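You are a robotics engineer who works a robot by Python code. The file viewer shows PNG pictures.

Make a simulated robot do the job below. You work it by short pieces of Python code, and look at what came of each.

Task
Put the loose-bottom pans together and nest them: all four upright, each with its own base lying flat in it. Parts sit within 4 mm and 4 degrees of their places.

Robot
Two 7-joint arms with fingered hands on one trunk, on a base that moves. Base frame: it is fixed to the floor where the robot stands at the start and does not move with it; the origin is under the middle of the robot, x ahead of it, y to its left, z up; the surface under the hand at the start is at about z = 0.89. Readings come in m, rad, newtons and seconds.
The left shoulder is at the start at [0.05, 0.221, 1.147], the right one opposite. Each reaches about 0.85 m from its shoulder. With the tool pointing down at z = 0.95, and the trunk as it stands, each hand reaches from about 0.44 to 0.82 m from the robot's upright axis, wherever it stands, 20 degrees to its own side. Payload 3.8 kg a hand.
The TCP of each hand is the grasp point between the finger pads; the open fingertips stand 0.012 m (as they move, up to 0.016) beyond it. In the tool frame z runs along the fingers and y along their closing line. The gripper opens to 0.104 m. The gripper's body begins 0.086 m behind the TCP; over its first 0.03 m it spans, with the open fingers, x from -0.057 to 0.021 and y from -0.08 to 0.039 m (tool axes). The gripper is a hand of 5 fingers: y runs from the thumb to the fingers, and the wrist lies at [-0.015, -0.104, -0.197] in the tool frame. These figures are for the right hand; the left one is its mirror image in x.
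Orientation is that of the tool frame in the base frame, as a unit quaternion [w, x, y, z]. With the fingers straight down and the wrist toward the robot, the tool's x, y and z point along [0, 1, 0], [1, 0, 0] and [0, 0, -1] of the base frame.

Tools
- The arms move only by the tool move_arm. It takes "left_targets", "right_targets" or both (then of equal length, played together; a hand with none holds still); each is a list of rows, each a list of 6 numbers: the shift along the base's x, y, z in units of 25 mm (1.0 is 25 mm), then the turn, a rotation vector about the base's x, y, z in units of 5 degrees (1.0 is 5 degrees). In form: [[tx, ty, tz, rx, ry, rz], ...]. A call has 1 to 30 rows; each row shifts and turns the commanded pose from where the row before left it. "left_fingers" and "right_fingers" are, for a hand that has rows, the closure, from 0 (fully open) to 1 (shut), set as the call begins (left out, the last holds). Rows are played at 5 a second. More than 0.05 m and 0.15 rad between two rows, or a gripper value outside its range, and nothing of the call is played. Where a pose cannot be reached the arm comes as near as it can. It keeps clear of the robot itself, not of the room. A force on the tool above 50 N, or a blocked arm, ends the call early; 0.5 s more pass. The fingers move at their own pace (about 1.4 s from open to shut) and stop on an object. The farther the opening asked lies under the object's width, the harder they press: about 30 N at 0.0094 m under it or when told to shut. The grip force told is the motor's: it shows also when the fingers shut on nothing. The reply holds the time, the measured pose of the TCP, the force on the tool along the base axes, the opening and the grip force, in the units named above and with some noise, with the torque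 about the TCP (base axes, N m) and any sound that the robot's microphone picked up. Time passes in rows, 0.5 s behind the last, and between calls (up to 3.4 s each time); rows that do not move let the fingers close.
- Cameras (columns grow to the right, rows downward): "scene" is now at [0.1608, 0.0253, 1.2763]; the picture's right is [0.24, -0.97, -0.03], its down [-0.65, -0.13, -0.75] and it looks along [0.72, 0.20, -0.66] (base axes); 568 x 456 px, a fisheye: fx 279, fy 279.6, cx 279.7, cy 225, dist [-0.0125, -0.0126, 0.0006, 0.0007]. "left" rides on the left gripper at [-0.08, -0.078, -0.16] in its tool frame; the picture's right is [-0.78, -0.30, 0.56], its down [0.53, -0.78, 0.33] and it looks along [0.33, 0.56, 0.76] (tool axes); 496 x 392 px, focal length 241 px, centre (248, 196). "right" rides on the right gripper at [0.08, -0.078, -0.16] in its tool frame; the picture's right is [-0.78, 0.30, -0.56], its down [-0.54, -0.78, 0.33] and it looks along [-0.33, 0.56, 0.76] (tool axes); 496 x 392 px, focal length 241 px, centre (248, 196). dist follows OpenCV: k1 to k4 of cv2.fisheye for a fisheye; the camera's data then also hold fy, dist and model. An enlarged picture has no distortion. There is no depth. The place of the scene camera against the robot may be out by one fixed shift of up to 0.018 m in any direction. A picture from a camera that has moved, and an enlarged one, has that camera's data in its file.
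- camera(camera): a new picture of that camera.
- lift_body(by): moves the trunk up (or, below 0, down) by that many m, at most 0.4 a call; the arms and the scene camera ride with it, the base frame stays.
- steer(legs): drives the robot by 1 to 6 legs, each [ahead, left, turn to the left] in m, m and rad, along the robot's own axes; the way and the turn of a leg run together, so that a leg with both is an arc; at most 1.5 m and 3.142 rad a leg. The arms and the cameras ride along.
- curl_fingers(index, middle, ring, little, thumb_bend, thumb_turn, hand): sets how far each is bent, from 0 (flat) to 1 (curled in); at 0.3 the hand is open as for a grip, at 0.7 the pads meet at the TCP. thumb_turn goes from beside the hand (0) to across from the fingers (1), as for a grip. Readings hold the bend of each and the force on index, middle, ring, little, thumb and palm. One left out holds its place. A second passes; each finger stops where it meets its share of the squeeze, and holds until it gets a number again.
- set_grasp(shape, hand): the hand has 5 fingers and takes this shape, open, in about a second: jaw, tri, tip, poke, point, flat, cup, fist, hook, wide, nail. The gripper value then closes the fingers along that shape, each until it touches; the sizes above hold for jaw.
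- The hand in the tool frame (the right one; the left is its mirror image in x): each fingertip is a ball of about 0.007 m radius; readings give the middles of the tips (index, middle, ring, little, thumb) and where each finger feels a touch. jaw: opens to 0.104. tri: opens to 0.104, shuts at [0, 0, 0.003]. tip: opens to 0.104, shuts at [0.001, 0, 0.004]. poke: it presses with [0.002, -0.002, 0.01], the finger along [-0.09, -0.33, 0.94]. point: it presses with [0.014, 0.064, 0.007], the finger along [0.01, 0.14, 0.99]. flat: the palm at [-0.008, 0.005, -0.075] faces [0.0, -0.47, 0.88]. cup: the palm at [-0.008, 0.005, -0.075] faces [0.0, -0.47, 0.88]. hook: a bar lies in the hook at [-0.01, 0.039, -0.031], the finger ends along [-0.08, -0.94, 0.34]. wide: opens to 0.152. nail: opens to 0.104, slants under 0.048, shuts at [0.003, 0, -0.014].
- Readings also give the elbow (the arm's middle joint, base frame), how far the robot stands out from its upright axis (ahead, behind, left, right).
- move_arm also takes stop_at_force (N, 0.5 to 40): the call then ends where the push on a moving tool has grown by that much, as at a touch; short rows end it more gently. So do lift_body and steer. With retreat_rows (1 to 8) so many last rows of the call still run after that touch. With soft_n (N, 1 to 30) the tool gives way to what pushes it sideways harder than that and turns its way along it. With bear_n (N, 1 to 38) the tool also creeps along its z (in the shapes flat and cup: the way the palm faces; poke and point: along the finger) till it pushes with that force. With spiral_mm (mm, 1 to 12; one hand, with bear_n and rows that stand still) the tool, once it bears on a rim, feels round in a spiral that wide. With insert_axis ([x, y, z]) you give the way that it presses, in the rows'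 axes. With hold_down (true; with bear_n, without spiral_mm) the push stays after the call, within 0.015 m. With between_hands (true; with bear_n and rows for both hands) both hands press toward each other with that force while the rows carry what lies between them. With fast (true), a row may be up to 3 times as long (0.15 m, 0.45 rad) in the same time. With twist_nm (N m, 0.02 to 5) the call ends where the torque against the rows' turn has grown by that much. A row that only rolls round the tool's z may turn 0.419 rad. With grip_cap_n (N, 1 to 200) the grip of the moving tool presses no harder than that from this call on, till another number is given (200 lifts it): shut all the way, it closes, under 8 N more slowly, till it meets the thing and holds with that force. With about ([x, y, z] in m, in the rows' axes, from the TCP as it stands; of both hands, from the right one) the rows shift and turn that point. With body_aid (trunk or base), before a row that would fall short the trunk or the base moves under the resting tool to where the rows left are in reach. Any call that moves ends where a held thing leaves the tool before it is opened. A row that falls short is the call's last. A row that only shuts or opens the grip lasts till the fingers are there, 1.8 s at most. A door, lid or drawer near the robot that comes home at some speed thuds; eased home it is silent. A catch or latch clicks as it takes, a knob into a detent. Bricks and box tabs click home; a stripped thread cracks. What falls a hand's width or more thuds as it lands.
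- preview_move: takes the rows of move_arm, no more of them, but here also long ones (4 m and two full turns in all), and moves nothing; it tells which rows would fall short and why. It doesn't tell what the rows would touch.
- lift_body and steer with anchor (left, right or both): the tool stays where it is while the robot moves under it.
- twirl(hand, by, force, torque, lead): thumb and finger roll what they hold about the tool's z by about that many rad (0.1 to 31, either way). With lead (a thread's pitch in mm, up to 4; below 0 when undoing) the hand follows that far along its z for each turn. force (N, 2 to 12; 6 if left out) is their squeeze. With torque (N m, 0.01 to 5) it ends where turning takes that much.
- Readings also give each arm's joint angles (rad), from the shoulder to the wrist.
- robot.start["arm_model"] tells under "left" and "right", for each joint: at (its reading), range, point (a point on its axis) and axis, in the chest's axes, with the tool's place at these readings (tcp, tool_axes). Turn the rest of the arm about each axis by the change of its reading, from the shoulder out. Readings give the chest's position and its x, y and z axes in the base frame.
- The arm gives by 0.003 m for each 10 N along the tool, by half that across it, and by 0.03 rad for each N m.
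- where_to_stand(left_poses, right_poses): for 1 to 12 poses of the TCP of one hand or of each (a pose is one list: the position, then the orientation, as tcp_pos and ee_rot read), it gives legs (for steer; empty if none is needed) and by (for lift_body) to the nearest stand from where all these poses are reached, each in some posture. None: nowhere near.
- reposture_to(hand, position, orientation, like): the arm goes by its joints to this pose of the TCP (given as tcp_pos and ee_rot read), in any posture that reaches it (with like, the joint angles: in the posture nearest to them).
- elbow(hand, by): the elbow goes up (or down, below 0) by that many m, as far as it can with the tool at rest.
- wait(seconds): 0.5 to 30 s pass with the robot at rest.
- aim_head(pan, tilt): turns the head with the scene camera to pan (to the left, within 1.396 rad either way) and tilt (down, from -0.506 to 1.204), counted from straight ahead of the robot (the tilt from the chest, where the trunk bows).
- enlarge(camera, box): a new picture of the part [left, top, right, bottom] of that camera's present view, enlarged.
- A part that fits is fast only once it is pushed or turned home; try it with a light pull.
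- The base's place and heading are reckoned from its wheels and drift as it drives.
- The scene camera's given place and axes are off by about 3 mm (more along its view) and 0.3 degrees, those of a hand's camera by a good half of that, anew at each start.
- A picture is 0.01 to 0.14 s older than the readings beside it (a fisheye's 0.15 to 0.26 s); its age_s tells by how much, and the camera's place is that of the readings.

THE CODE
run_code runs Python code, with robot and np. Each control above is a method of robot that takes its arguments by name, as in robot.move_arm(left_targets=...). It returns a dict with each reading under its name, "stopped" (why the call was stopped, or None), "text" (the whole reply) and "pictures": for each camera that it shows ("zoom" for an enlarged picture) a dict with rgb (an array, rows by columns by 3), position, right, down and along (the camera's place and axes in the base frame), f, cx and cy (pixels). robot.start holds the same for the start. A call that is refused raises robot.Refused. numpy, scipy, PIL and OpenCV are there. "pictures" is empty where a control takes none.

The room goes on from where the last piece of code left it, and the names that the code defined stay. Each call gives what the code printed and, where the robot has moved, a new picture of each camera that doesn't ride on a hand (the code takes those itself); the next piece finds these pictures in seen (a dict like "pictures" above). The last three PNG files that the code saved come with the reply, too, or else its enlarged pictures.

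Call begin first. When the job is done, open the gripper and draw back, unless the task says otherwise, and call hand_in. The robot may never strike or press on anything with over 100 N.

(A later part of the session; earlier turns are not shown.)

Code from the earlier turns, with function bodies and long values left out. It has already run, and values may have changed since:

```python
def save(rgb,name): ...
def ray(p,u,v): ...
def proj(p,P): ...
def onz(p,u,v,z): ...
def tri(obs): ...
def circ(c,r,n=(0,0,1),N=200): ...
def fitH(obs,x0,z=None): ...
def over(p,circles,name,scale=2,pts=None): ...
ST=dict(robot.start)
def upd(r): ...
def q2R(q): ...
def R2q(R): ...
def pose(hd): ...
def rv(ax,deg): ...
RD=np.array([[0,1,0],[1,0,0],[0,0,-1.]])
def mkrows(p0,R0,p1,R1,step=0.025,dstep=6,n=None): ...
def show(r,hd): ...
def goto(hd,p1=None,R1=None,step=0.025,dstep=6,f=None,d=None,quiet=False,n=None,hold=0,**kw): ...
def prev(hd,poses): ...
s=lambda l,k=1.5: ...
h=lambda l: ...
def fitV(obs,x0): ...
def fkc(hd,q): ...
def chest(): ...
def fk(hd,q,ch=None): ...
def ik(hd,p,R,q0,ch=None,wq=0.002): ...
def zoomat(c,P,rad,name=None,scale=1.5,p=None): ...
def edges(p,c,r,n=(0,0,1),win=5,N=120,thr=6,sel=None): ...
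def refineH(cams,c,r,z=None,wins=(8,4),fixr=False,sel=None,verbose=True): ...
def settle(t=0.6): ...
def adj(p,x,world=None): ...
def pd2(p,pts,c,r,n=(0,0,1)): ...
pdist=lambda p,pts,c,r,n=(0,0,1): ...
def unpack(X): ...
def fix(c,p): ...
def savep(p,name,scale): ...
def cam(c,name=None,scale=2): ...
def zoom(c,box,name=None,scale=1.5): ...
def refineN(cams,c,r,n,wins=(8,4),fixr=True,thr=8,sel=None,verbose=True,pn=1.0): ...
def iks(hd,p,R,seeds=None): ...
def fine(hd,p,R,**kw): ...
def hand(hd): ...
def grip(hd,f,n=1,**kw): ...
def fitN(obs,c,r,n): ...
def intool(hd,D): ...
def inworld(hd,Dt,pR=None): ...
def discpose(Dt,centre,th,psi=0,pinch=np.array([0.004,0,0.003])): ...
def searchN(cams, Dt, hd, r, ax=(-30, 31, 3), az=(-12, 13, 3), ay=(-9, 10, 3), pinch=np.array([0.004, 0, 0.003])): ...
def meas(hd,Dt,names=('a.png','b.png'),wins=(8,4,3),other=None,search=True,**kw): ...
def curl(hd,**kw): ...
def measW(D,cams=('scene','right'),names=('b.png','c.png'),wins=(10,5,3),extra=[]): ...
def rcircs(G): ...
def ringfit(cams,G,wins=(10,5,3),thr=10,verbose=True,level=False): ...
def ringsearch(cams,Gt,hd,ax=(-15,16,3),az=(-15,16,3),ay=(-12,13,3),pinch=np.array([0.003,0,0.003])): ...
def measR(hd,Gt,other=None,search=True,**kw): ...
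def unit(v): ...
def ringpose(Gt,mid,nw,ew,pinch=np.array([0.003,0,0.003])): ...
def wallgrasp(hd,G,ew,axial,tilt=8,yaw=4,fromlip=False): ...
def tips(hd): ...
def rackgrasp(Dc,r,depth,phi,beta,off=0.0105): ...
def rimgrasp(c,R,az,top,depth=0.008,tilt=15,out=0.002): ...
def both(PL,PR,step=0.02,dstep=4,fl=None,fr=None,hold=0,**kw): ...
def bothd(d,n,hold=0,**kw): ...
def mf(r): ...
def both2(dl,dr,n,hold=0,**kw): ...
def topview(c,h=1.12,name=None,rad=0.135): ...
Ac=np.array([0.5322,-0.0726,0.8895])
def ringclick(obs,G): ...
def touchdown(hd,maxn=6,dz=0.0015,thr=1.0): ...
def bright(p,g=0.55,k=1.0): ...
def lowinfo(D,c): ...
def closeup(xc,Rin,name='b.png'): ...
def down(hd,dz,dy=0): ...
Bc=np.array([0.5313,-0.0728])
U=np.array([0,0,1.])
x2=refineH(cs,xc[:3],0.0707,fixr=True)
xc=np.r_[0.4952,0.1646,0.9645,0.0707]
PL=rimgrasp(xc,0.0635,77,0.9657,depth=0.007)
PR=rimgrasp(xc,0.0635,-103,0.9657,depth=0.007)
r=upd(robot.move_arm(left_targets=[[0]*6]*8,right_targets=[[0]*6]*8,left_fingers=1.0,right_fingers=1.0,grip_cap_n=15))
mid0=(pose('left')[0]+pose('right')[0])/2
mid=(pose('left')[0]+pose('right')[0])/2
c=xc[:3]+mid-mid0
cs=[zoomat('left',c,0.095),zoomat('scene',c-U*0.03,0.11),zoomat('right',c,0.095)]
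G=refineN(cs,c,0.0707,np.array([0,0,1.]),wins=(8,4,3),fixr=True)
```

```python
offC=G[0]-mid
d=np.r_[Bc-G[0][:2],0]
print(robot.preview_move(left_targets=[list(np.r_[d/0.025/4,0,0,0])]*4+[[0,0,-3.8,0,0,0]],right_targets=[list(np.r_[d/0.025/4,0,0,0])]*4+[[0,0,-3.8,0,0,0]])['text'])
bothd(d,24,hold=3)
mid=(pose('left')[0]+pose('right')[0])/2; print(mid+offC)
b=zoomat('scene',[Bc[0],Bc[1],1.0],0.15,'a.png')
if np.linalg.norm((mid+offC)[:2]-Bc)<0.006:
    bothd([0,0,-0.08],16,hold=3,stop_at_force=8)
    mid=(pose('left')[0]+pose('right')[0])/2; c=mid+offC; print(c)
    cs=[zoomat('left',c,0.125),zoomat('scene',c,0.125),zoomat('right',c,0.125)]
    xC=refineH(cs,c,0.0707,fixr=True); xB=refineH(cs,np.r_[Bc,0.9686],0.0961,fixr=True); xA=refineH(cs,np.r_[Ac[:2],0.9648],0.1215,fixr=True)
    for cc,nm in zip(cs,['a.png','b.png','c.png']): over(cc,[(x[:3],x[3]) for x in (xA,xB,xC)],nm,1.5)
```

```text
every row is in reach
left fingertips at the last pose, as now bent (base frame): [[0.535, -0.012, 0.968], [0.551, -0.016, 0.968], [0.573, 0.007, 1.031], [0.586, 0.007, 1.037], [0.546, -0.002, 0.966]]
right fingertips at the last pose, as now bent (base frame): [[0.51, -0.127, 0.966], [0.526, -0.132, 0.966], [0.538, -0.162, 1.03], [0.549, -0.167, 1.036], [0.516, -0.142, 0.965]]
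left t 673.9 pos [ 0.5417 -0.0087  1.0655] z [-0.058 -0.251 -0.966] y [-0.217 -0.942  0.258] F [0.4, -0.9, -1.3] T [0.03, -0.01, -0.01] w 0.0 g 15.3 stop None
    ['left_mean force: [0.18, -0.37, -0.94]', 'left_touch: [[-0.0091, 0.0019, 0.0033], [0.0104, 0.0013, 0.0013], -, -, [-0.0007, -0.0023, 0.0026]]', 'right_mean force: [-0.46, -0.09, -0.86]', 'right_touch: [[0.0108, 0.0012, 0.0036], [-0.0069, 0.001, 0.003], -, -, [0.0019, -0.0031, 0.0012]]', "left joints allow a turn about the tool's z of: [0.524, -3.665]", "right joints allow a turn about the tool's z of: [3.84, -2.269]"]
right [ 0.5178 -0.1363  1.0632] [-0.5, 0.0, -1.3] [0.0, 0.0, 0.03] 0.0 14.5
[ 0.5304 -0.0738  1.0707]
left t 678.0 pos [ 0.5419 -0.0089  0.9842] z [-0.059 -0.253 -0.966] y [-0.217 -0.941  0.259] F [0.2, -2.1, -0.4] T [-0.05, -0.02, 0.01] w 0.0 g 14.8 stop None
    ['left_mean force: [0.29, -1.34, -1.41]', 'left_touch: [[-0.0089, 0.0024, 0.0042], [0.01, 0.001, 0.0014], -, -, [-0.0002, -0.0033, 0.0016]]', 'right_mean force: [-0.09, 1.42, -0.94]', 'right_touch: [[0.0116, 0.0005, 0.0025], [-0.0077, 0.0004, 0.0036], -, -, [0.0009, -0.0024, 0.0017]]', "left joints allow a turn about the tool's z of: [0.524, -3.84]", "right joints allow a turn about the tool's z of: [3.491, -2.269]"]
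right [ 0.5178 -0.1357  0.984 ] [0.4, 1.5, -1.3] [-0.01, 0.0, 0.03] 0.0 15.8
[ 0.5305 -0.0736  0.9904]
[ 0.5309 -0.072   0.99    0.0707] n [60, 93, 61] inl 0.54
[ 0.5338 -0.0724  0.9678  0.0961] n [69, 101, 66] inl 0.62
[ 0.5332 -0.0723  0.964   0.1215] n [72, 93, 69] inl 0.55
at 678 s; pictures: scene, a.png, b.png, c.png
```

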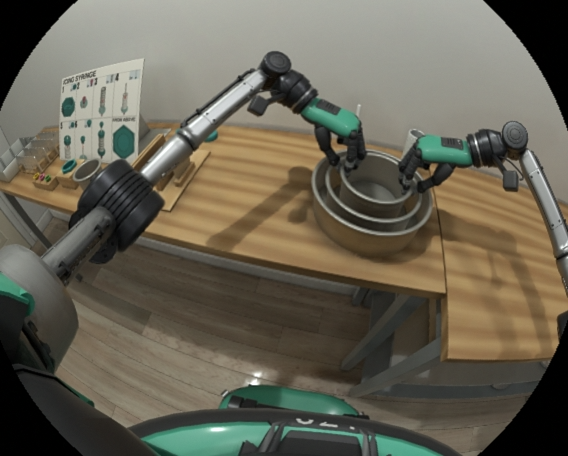

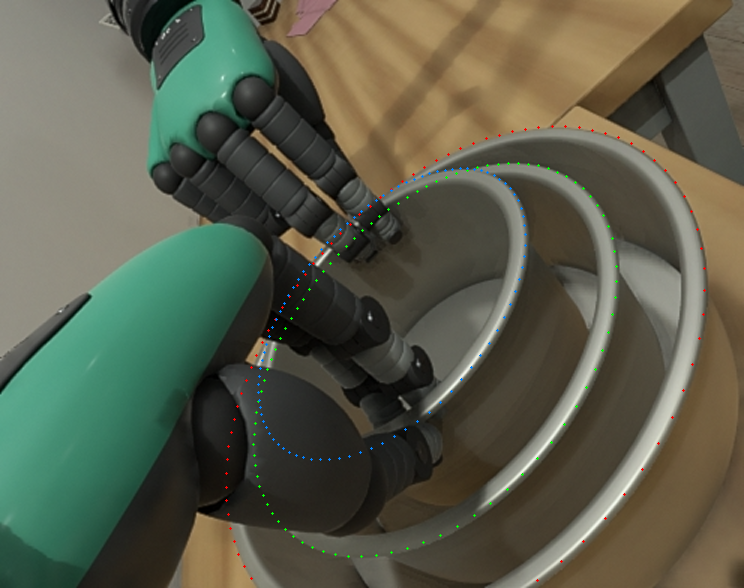

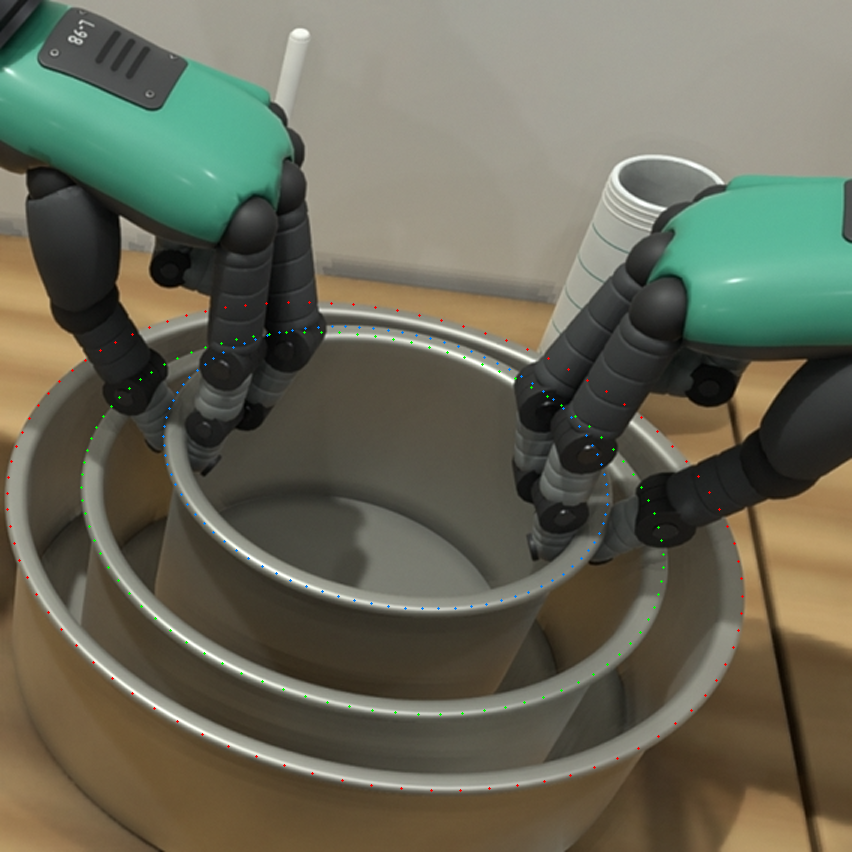

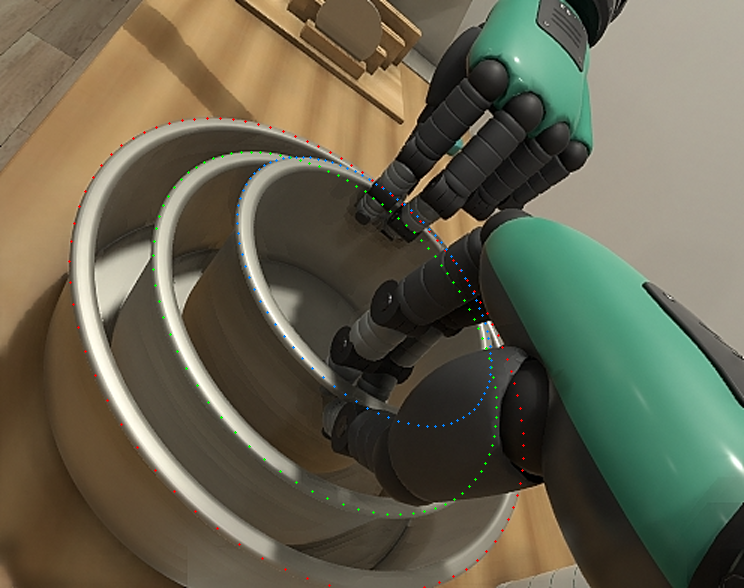

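```python
bothd([0.002,0,-0.011],6,hold=3)
cs=[zoomat('left',c,0.125),zoomat('scene',c,0.125),zoomat('right',c,0.125)]
xC=refineH(cs,xC[:3]+[0.002,0,-0.011],0.0707,fixr=True,wins=(5,3)); xB=refineH(cs,np.r_[Bc,0.9686],0.0961,fixr=True,wins=(5,3))
for i in range(6):
    r=both2([0,0,-0.002],[0,0,-0.002],1,hold=4)
    fz=r['left_mean force'][2]+r['right_mean force'][2]
    if fz>0.8: break
cs=[zoomat('left',c,0.125),zoomat('scene',c,0.125),zoomat('right',c,0.125)]
xC=refineH(cs,np.r_[xC[:2],0.9726],0.0707,fixr=True,wins=(5,3)); xB=refineH(cs,np.r_[Bc,0.9686],0.0961,fixr=True,wins=(5,3));xA=refineH(cs,np.r_[Ac[:2],0.9648],0.1215,fixr=True,wins=(5,3))
for cc,nm in zip(cs,['a.png','b.png','c.png']): over(cc,[(x[:3],x[3]) for x in (xA,xB,xC)],nm,1.5)
```

```text
left t 679.8 pos [ 0.5466 -0.0088  0.9744] z [-0.059 -0.253 -0.966] y [-0.217 -0.941  0.259] F [-0.2, -2.2, -0.7] T [0.01, -0.01, 0.03] w 0.0 g 15.2 stop None
    ['left_mean force: [-0.21, -2.57, -1.38]', 'left_touch: [[-0.01, 0.0011, 0.0044], [0.0078, 0.0026, 0.002], -, -, [-0.001, -0.0014, 0.0021]]', 'right_mean force: [0.31, 2.68, -0.64]', 'right_touch: [[0.0106, 0.0008, 0.0024], [-0.0071, 0.0011, 0.0029], -, -, [0.0012, -0.0024, 0.0009]]', "left joints allow a turn about the tool's z of: [0.524, -3.84]", "right joints allow a turn about the tool's z of: [3.491, -2.269]"]
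right [ 0.5212 -0.1358  0.9724] [0.5, 2.3, -1.2] [-0.01, -0.02, -0.01] 0.0 15.0
[ 0.5329 -0.073   0.9783  0.0707] n [57, 100, 26] inl 0.6
[ 0.5319 -0.0725  0.9693  0.0961] n [38, 91, 59] inl 0.74
[ 0.5452 -0.0088  0.9723] [ 0.52   -0.1363  0.9705] [-0.08, -2.44, -1.61] [0.09, 2.17, -0.88] [[-0.0096, 0.0022, 0.0044], [0.0078, 0.0019, 0.0019], None, None, [-0.0005, -0.0028, 0.0016]] [[0.0098, 0.0011, 0.0022], [-0.0069, 0.0015, 0.0033], None, None, [0.0006, -0.002, 0.001]] None
[ 0.5455 -0.0093  0.9696] [ 0.5193 -0.1354  0.9694] [-0.01, -2.2, -1.13] [0.01, 2.16, -0.45] [[-0.0105, 0.0019, 0.0035], [0.0071, 0.0018, 0.002], None, None, [-0.001, -0.0017, 0.0021]] [[0.01, 0.0011, 0.0023], [-0.0069, 0.0006, 0.003], None, None, [0.001, -0.0019, 0.0015]] None
[ 0.545  -0.0076  0.9669] [ 0.5198 -0.1363  0.9682] [-0.14, -2.34, -1.03] [0.35, 2.12, -1.06] [[-0.0092, 0.0026, 0.0041], [0.0081, 0.0019, 0.002], None, None, [-0.0017, -0.002, 0.0017]] [[0.0099, 0.0004, 0.003], [-0.0069, 0.001, 0.0034], None, None, [0.0011, -0.0024, 0.0022]] None
[ 0.5456 -0.0075  0.9653] [ 0.5203 -0.1351  0.9657] [-0.2, -2.5, 0.2] [0.57, 2.2, 0.21] [[-0.0099, 0.0014, 0.0041], [0.0079, 0.0025, 0.0028], None, None, [-0.0011, -0.0011, 0.0025]] [[0.0103, 0.001, 0.0022], [-0.0067, 0.0007, 0.0033], None, None, [0.0008, -0.0025, 0.0019]] None
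[ 0.5451 -0.0078  0.965 ] [ 0.5199 -0.1353  0.9653] [0.78, -1.66, 2.54] [0.55, 1.93, 4.06] [[-0.0107, 0.0028, 0.0042], [0.0083, 0.0023, 0.002], None, None, [-0.0011, -0.0022, 0.0024]] [[0.0092, 0.0012, 0.0027], [-0.0072, 0.0021, 0.0032], None, None, [0.0022, -0.0016, 0.0023]] None
[ 0.5333 -0.0732  0.971   0.0707] n [67, 97, 41] inl 0.78
[ 0.5317 -0.0738  0.968   0.0961] n [28, 102, 66] inl 0.53
[ 0.5322 -0.073   0.9644  0.1215] n [27, 102, 67] inl 0.6
at 686 s; pictures: scene, a.png, b.png, c.png
```

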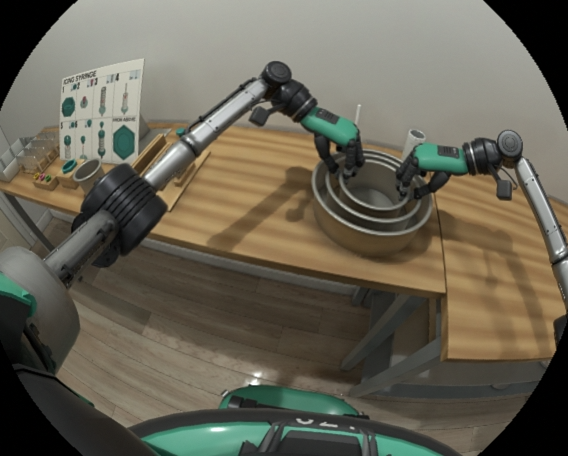

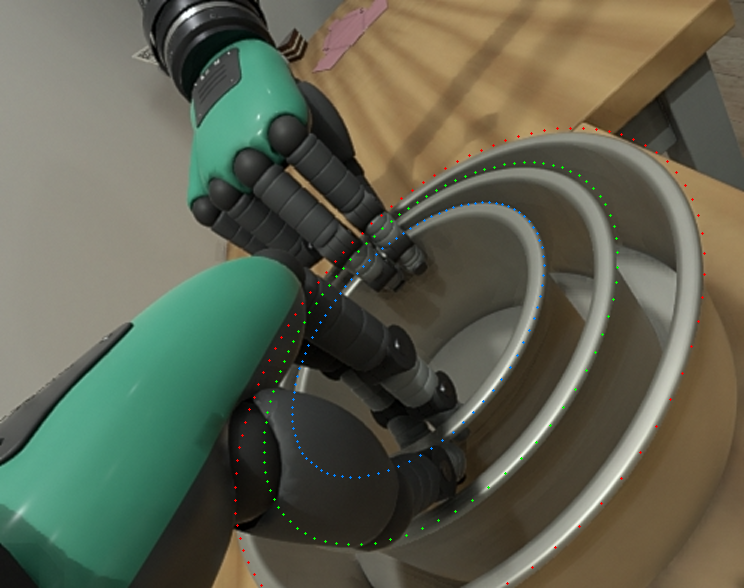

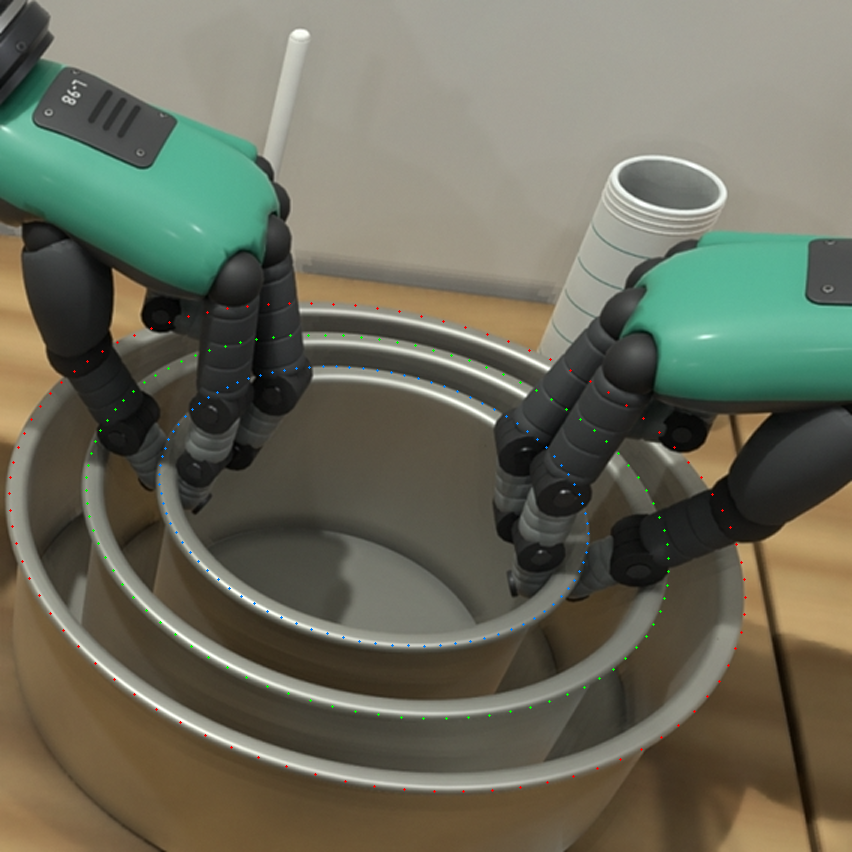

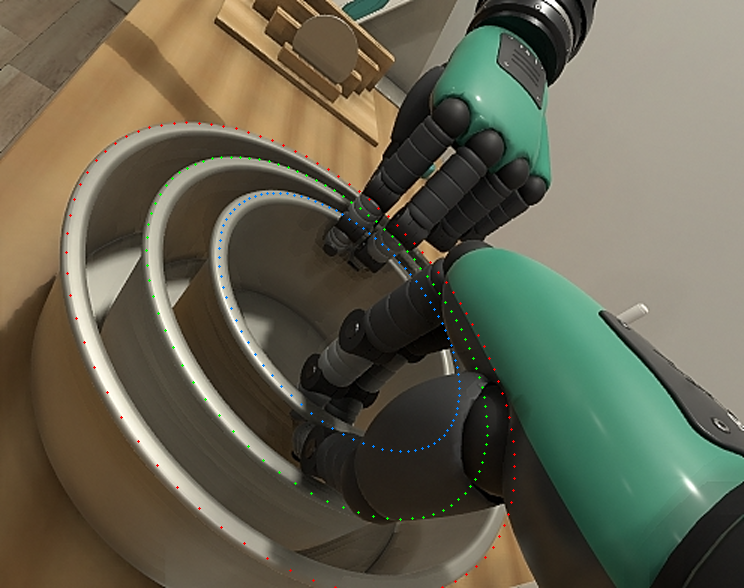

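```python
e=np.array([np.cos(np.radians(77)),np.sin(np.radians(77)),0])
both2([0,0,0.0008],[0,0,0.0008],1,hold=2)
curl('left',index=0.58,middle=0.58); curl('right',index=0.58,middle=0.58)
both2(e*0.003+U*0.002,-e*0.003+U*0.002,2,hold=2)
both2(e*0.003+U*0.005,-e*0.003+U*0.005,2,hold=2)
b=zoomat('scene',c,0.125,'a.png')
both2(U*0.012,U*0.012,4,hold=2)
both2(U*0.06+e*0.02,U*0.06-e*0.02,6,hold=2)
b=zoomat('scene',c,0.125,'b.png')
```

```text
[ 0.5447 -0.0091  0.9647] [ 0.52   -0.1353  0.9653] [0.76, -1.63, 2.17] [0.07, 1.48, 4.51] [[-0.0096, 0.0023, 0.0031], [0.0083, 0.0015, 0.002], None, None, [-0.0013, -0.0024, 0.0013]] [[0.0099, 0.0013, 0.0029], [-0.0068, 0.0022, 0.0037], None, None, [0.0012, -0.0021, 0.0015]] None
left t 687.6 pos [ 0.5445 -0.0086  0.9644] z [-0.055 -0.251 -0.966] y [-0.217 -0.942  0.257] F [0.4, 1.0, 2.5] T [0.04, 0.0, -0.01] w 0.0148 g 2.8 stop None
    ['left_mean force: [0.82, -0.2, 2.22]', 'left_touch: [-, -, -, -, [-0.0012, -0.023, -0.011]]', 'right_mean force: [-0.3, 0.5, 3.83]', 'right_touch: [[0.01, 0.0007, 0.003], [-0.0071, 0.0002, 0.0026], -, -, [0.0014, -0.002, 0.0027]]']
 bend [0.58, 0.58, 1.0, 1.0, 0.7, 1.0] ff [0.0, 0.0, 0.0, 0.1, 4.8, 0.0] tips [[-0.0129, 0.0199, 0.0061], [0.0063, 0.022, 0.0035], [0.0245, -0.0035, -0.0649], [0.0372, -0.0052, -0.0714], [0.0003, -0.007, 0.0035]]
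right t 688.9 pos [ 0.519  -0.1363  0.9655] z [ 0.055  0.251 -0.966] y [0.221 0.941 0.257] F [0.3, -1.0, 2.5] T [-0.08, 0.03, -0.01] w 0.0136 g 3.8 stop None
    ['left_mean force: [0.39, 0.39, 2.5]', 'left_touch: [-, -, -, -, [-0.001, -0.0227, -0.0113]]', 'right_mean force: [-0.36, -0.87, 2.84]', 'right_touch: [-, -, -, -, [0.0009, -0.0217, -0.0107]]']
 bend [0.58, 0.58, 1.0, 1.0, 0.71, 1.0] ff [0.0, 0.1, 0.0, 0.1, 7.8, 0.0] tips [[0.0117, 0.0205, 0.0062], [-0.0037, 0.0216, 0.0042], [-0.0244, -0.0041, -0.0652], [-0.0371, -0.0049, -0.0715], [0.0005, -0.0072, 0.0029]]
[ 0.5454 -0.0057  0.9654] [ 0.5197 -0.1392  0.9662] [-0.02, -2.2, 1.31] [-0.53, 0.09, 0.91] [None, None, None, None, [-0.0008, -0.0144, -0.0071]] [None, None, None, None, [0.0008, -0.0203, -0.0086]] None
[ 0.5448 -0.0024  0.9709] [ 0.5185 -0.1413  0.9706] [-0.08, -0.23, 0.11] [0.16, -0.28, 0.27] [None, None, None, None, [-0.0009, -0.0101, -0.0005]] [None, None, None, None, [0.0007, -0.0059, -0.0011]] None
[ 0.5451 -0.0023  0.9841] [ 0.5173 -0.1419  0.9822] [0.21, -0.01, -0.09] [0.17, 0.29, 0.1] None None None
[0.552  0.0179 1.0436] [ 0.5128 -0.1628  1.042 ] [-0.1, 0.04, -0.2] [-0.03, 0.2, 0.29] None None None
at 694 s; pictures: scene, a.png, b.png
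```

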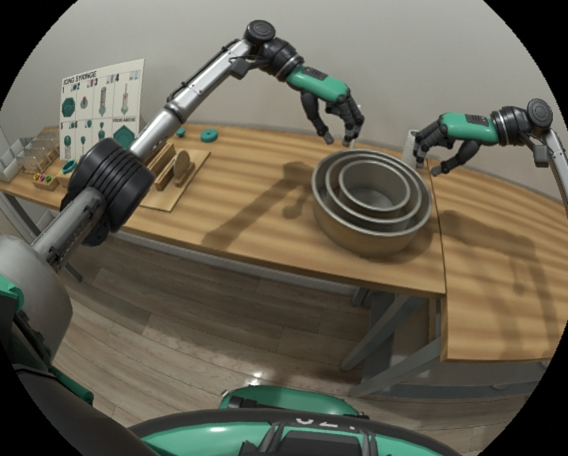

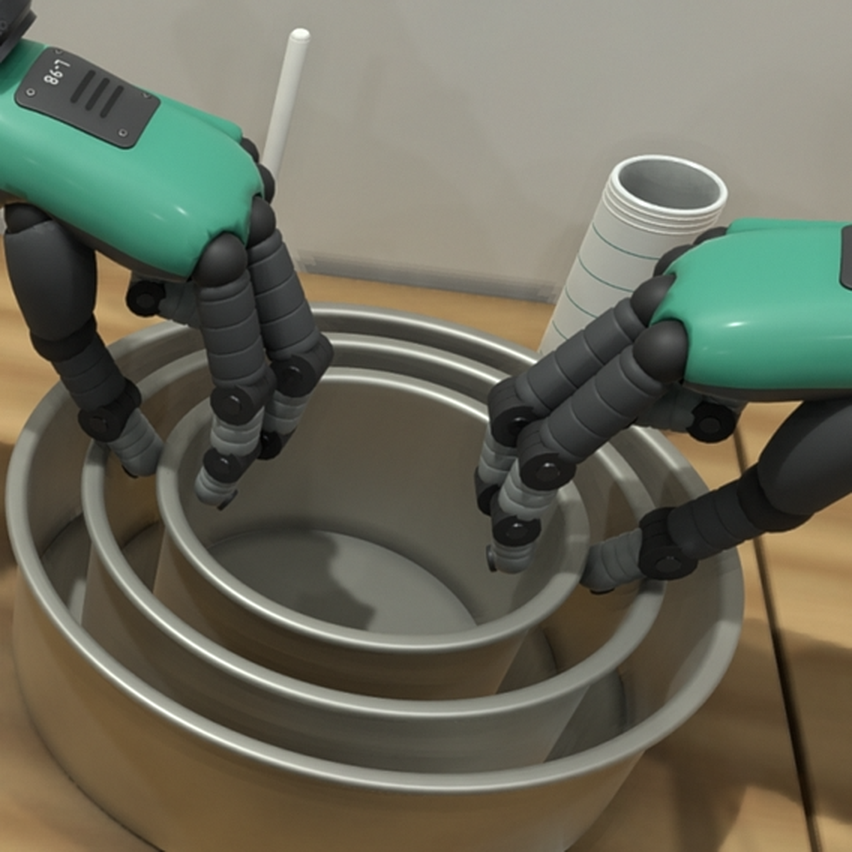

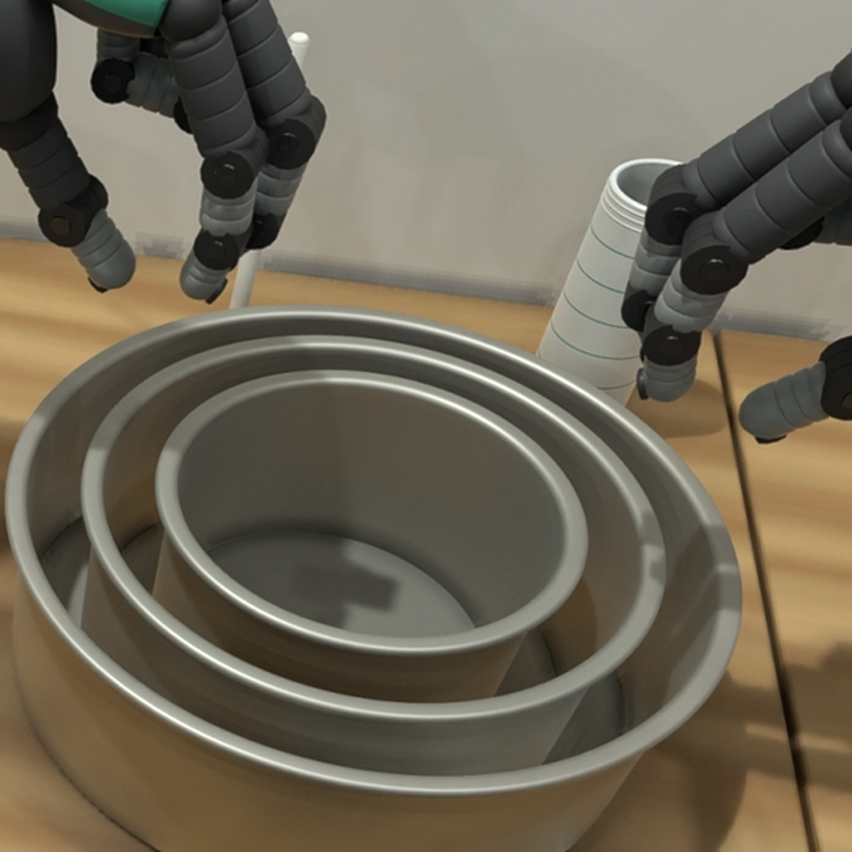

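```python
r=upd(robot.lift_body(by=0.07))
upd(robot.move_arm(left_targets=[[0]*6],right_targets=[[0]*6],grip_cap_n=200))
goto('left',np.array([0.47,0.22,1.16]),rv('z',-45)@RD)
goto('right',np.array([0.45,-0.06,1.15]),rv('z',-40)@RD); settle(1.2)
def nestmeas(cs,n=3,names=('a.png','b.png','c.png')):
    out=[]
    for z,r in [(0.9648,.1215),(0.9686,.0961),(0.9722,.0707),(0.976,.0453)][:n]:
        out.append(refineH(cs,np.r_[0.532,-0.0728,z],r,fixr=True,wins=(8,4,3)))
    for cc,nm in zip(cs,names): over(cc,[(x[:3],x[3]) for x in out],nm,1.5)
    print('offsets mm',[((o[:3]-out[0][:3])*1000).round(1) for o in out])
    return out
c=np.array([0.532,-0.073,0.96])
cs=[zoomat('right',c,0.135),zoomat('scene',c,0.135),zoomat('left',c,0.135)]
N=nestmeas(cs)
```

```text
left t 698.6 pos [0.4704 0.219  1.1609] z [ 0.003 -0.003 -1.   ] y [ 0.703 -0.711  0.004] F [0.2, 0.3, 0.2] T [0.04, 0.03, 0.0] w 0.0162 g 0.2 stop None
    ["left joints allow a turn about the tool's z of: [2.618, -3.316]"]
right t 703.2 pos [ 0.4503 -0.0586  1.151 ] z [ 0.001  0.003 -1.   ] y [ 0.768 -0.641 -0.001] F [0.0, 0.8, 0.0] T [-0.02, -0.02, 0.0] w 0.0163 g 0.0 stop None
    ["right joints allow a turn about the tool's z of: [1.571, -4.538]"]
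[ 0.5324 -0.0718  0.964   0.1215] n [112, 106, 115] inl 0.67
[ 0.5323 -0.0723  0.968   0.0961] n [118, 120, 120] inl 0.7
[ 0.5309 -0.0719  0.9718  0.0707] n [120, 120, 120] inl 0.65
offsets mm [array([0., 0., 0.]), array([-0.1, -0.5,  4. ]), array([-1.5, -0.1,  7.8])]
at 704 s; pictures: scene, a.png, b.png, c.png
```

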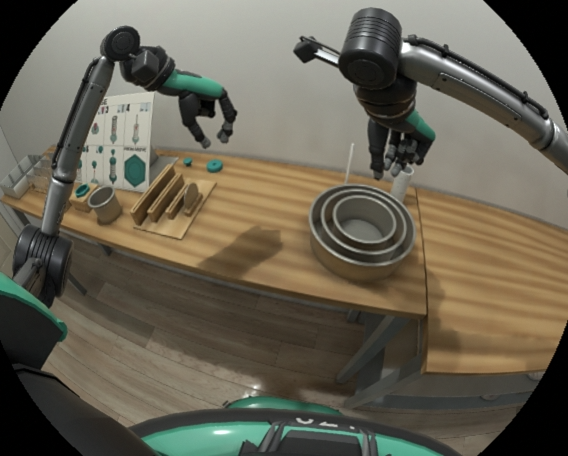

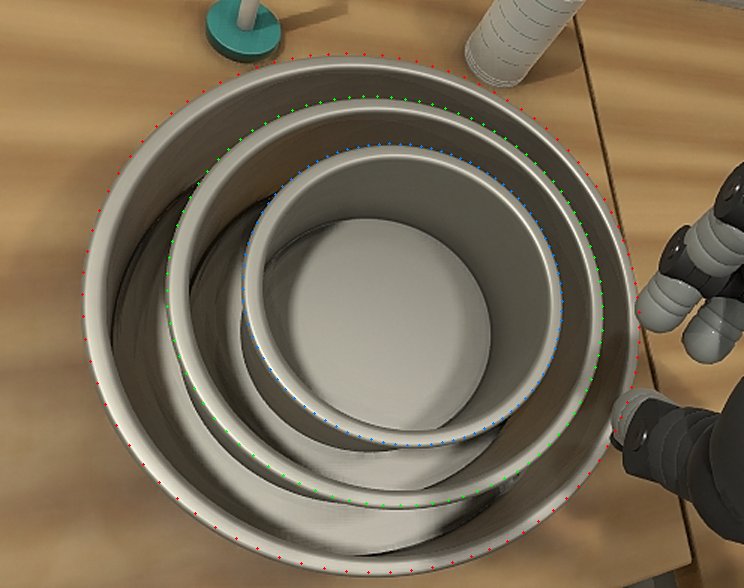

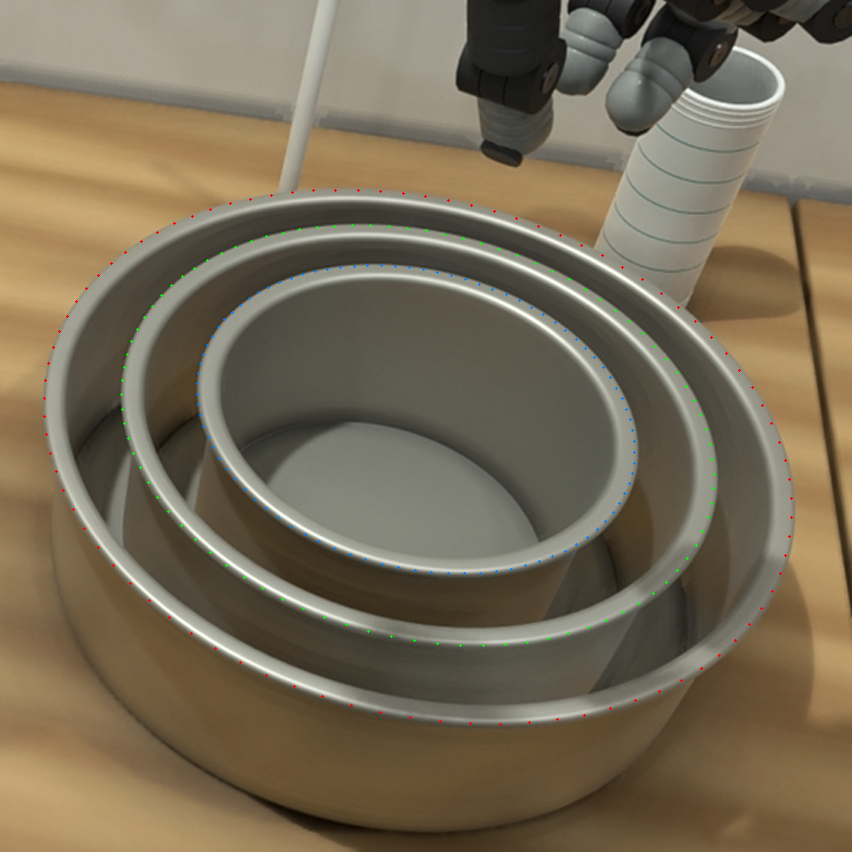

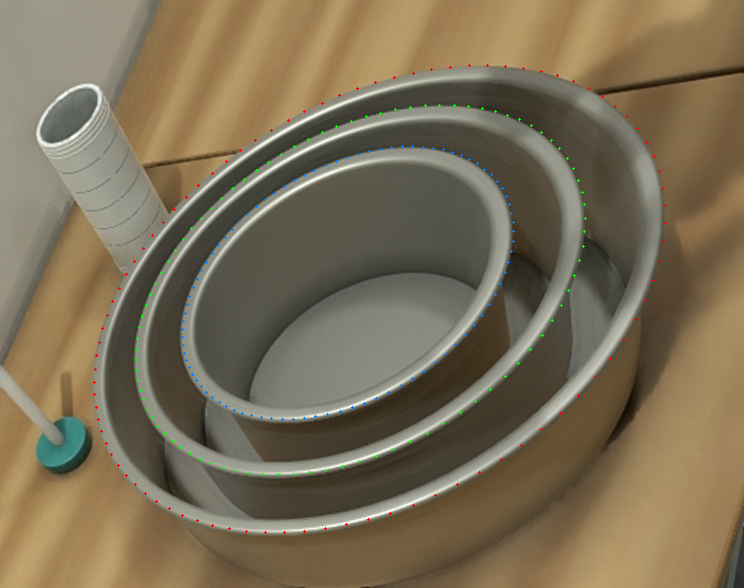

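```python
goto('right',np.array([0.45,-0.10,1.15]),rv('z',20)@RD)
upd(robot.set_grasp(shape='tri',hand='left'))
RDg=rv('z',30)@RD
xd=np.array([0.4948,0.6153,0.9645,0.0453])
prev('left',[(np.r_[xd[:2],1.10],RDg),(np.r_[xd[:2],0.958],RDg)])
goto('left',np.r_[xd[:2],1.10],RDg,f=0.0); upd(robot.aim_head(pan=0.6,tilt=0.7)); settle(1.0); hand('left')
cs=[zoomat('left',xd[:3]-U*0.02,0.075),zoomat('scene',xd[:3]-U*0.02,0.09)]
xd=refineH(cs,xd[:3],0.0453,fixr=True,z=0.9645)
for cc,nm in zip(cs,['a.png','b.png']): over(cc,[(xd[:3],xd[3])],nm,1.5)
a=cam('left','c.png')
```

```text
right t 706.7 pos [ 0.4507 -0.1003  1.1481] z [ 0.003 -0.002 -1.   ] y [0.939 0.343 0.002] F [0.4, -0.5, -0.6] T [0.01, 0.01, 0.02] w 0.0163 g 0.1 stop None
    ["right joints allow a turn about the tool's z of: [2.618, -3.491]"]
7 every row is in reach
left fingertips at the last pose, as now bent (base frame): [[0.544, 0.634, 0.953], [0.537, 0.651, 0.953], [0.475, 0.634, 1.014], [0.468, 0.644, 1.019], [0.453, 0.592, 0.954]]
left t 711.7 pos [0.4949 0.6173 1.1026] z [-0.005 -0.004 -1.   ] y [ 0.868  0.496 -0.006] F [0.1, 0.3, -1.3] T [0.0, 0.04, 0.01] w 0.0968 g 0.0 stop None
    ["left joints allow a turn about the tool's z of: [1.047, -1.745]"]
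 bend [0.32, 0.3, 0.95, 0.97, 0.35, 0.98] ff [0.1, 0.0, 0.0, 0.0, 0.0, 0.0] tips [[-0.0078, 0.055, 0.0037], [0.0092, 0.0586, 0.0039], [0.025, -0.0072, -0.0566], [0.0371, -0.008, -0.0614], [-0.0005, -0.0588, 0.0009]]
[0.4947 0.6144 0.9645 0.0453] n [118, 116] inl 0.53
at 717 s; pictures: scene, a.png, b.png, c.png
```

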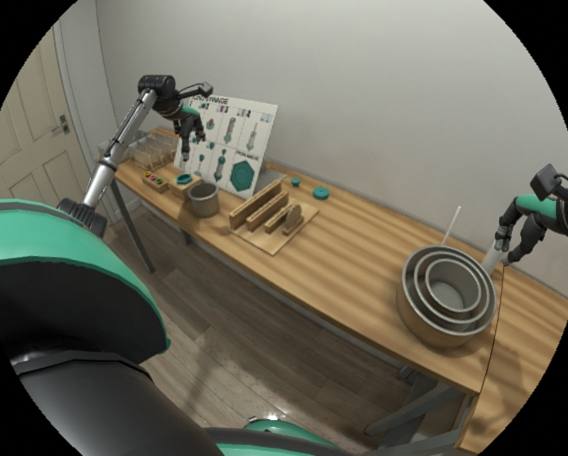

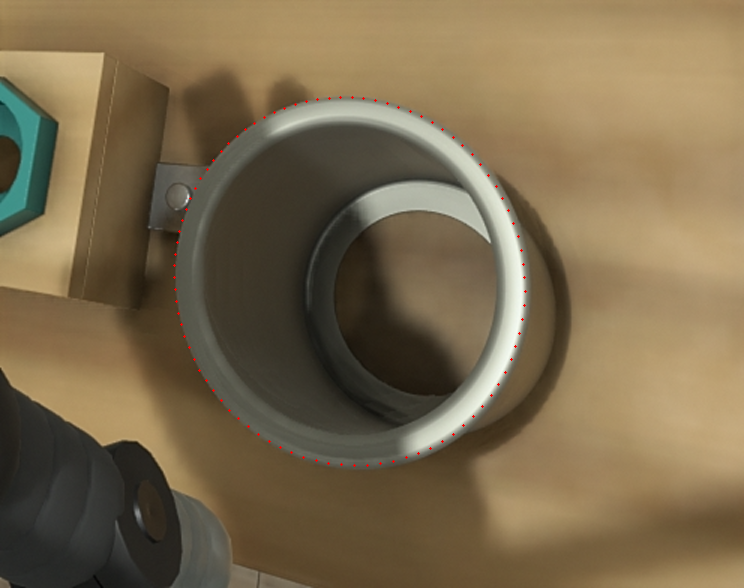

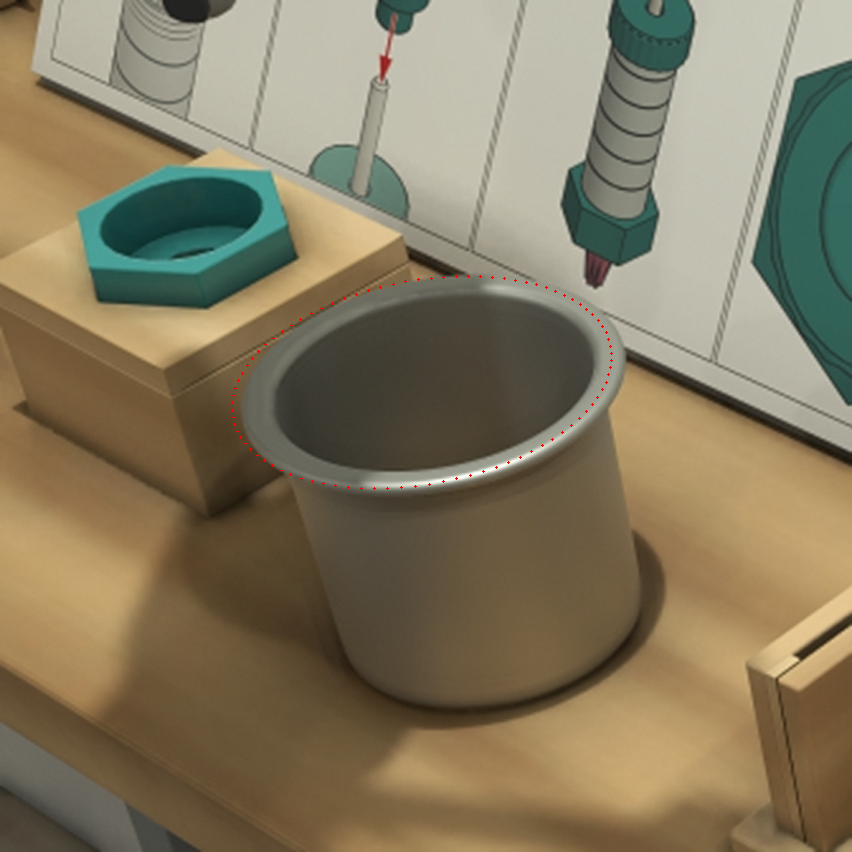

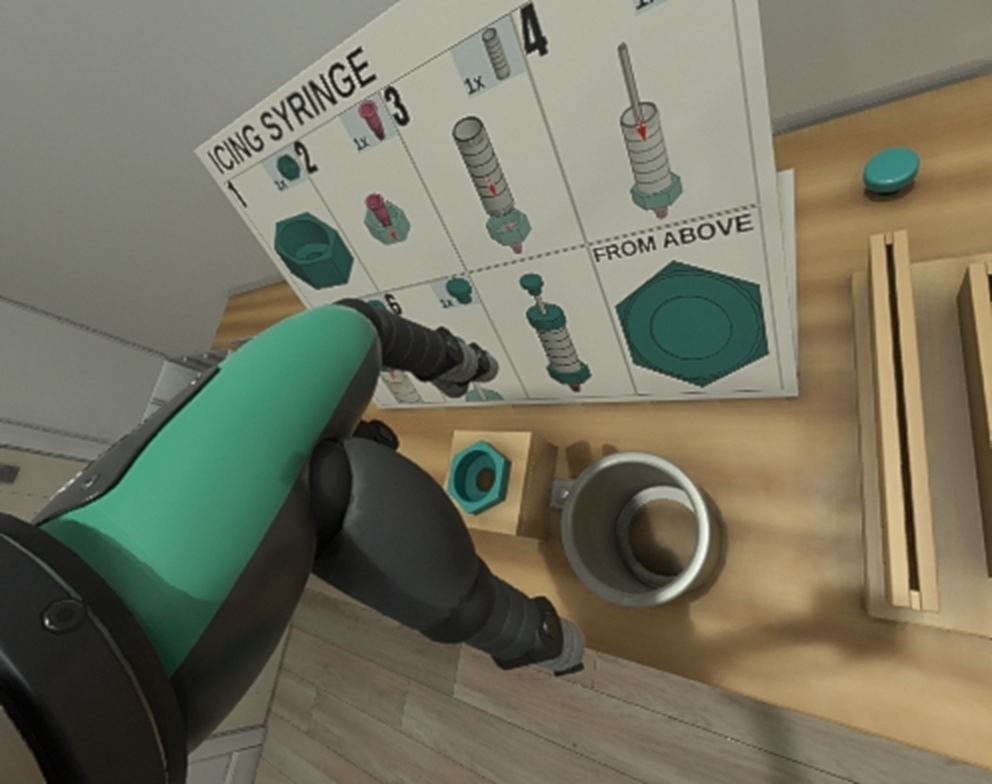

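```python
xd=refineH(cs[:1],xd[:3],0.0453,fixr=True,z=0.9645)
upd(robot.aim_head(pan=0.2,tilt=0.8))
curl('left',index=0.27,middle=0.28,thumb_bend=0.3)
fine('left',np.r_[xd[:2],0.99],RDg)
a=zoomat('left',xd[:3],0.075); xd=refineH([a],xd[:3],0.0453,fixr=True,z=0.9645); over(a,[(xd[:3],xd[3])],'a.png',1.5)
goto('left',np.r_[xd[:2],0.958],RDg,step=0.005,hold=2,stop_at_force=5); hand('left')
a=cam('left','b.png'); b=zoomat('scene',xd[:3],0.09,'c.png')
```

```text
[0.4946 0.6144 0.9645 0.0453] n [118] inl 0.75
left t 721.1 pos [0.4943 0.6156 1.1032] z [-0.005 -0.001 -1.   ] y [ 0.87   0.494 -0.005] F [0.0, 0.1, 0.0] T [-0.02, 0.01, 0.02] w 0.1031 g 0.0 stop None
    ['left_mean force: [0.11, 0.11, -0.15]', 'right_mean force: [-0.14, -0.27, 0.15]']
 bend [0.29, 0.28, 0.95, 0.97, 0.35, 0.97] ff [0.1, 0.1, 0.1, 0.0, 0.0, 0.0] tips [[-0.0056, 0.0593, 0.0028], [0.0101, 0.0624, 0.0029], [0.025, -0.0072, -0.0566], [0.0371, -0.008, -0.0614], [-0.0005, -0.0588, 0.0009]]
left t 723.9 pos [0.495  0.6147 0.9901] z [ 0.003 -0.002 -1.   ] y [0.865 0.501 0.002] F [-0.1, 0.1, -0.4] T [0.0, -0.03, 0.0] w 0.1036 g 0.0 stop None
    ["left joints allow a turn about the tool's z of: [1.047, -1.745]"]
[0.4956 0.616  0.9645 0.0453] n [81] inl 0.75
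left t 726.3 pos [0.493  0.6158 0.9585] z [ 0.003  0.005 -1.   ] y [0.867 0.498 0.005] F [-0.9, 0.4, 0.1] T [0.06, 0.01, -0.02] w 0.1037 g 0.1 stop None
    ['left_mean force: [-0.28, 0.22, 0.09]', 'right_mean force: [-0.43, -0.52, -0.11]', "left joints allow a turn about the tool's z of: [1.047, -1.571]"]
 bend [0.29, 0.28, 0.95, 0.97, 0.35, 0.97] ff [0.1, 0.1, 0.1, 0.1, 0.0, 0.1] tips [[-0.0059, 0.0594, 0.0027], [0.0101, 0.0624, 0.0029], [0.025, -0.0072, -0.0566], [0.0371, -0.008, -0.0614], [-0.0005, -0.0588, 0.0009]]
at 726 s; pictures: scene, a.png, b.png, c.png
```

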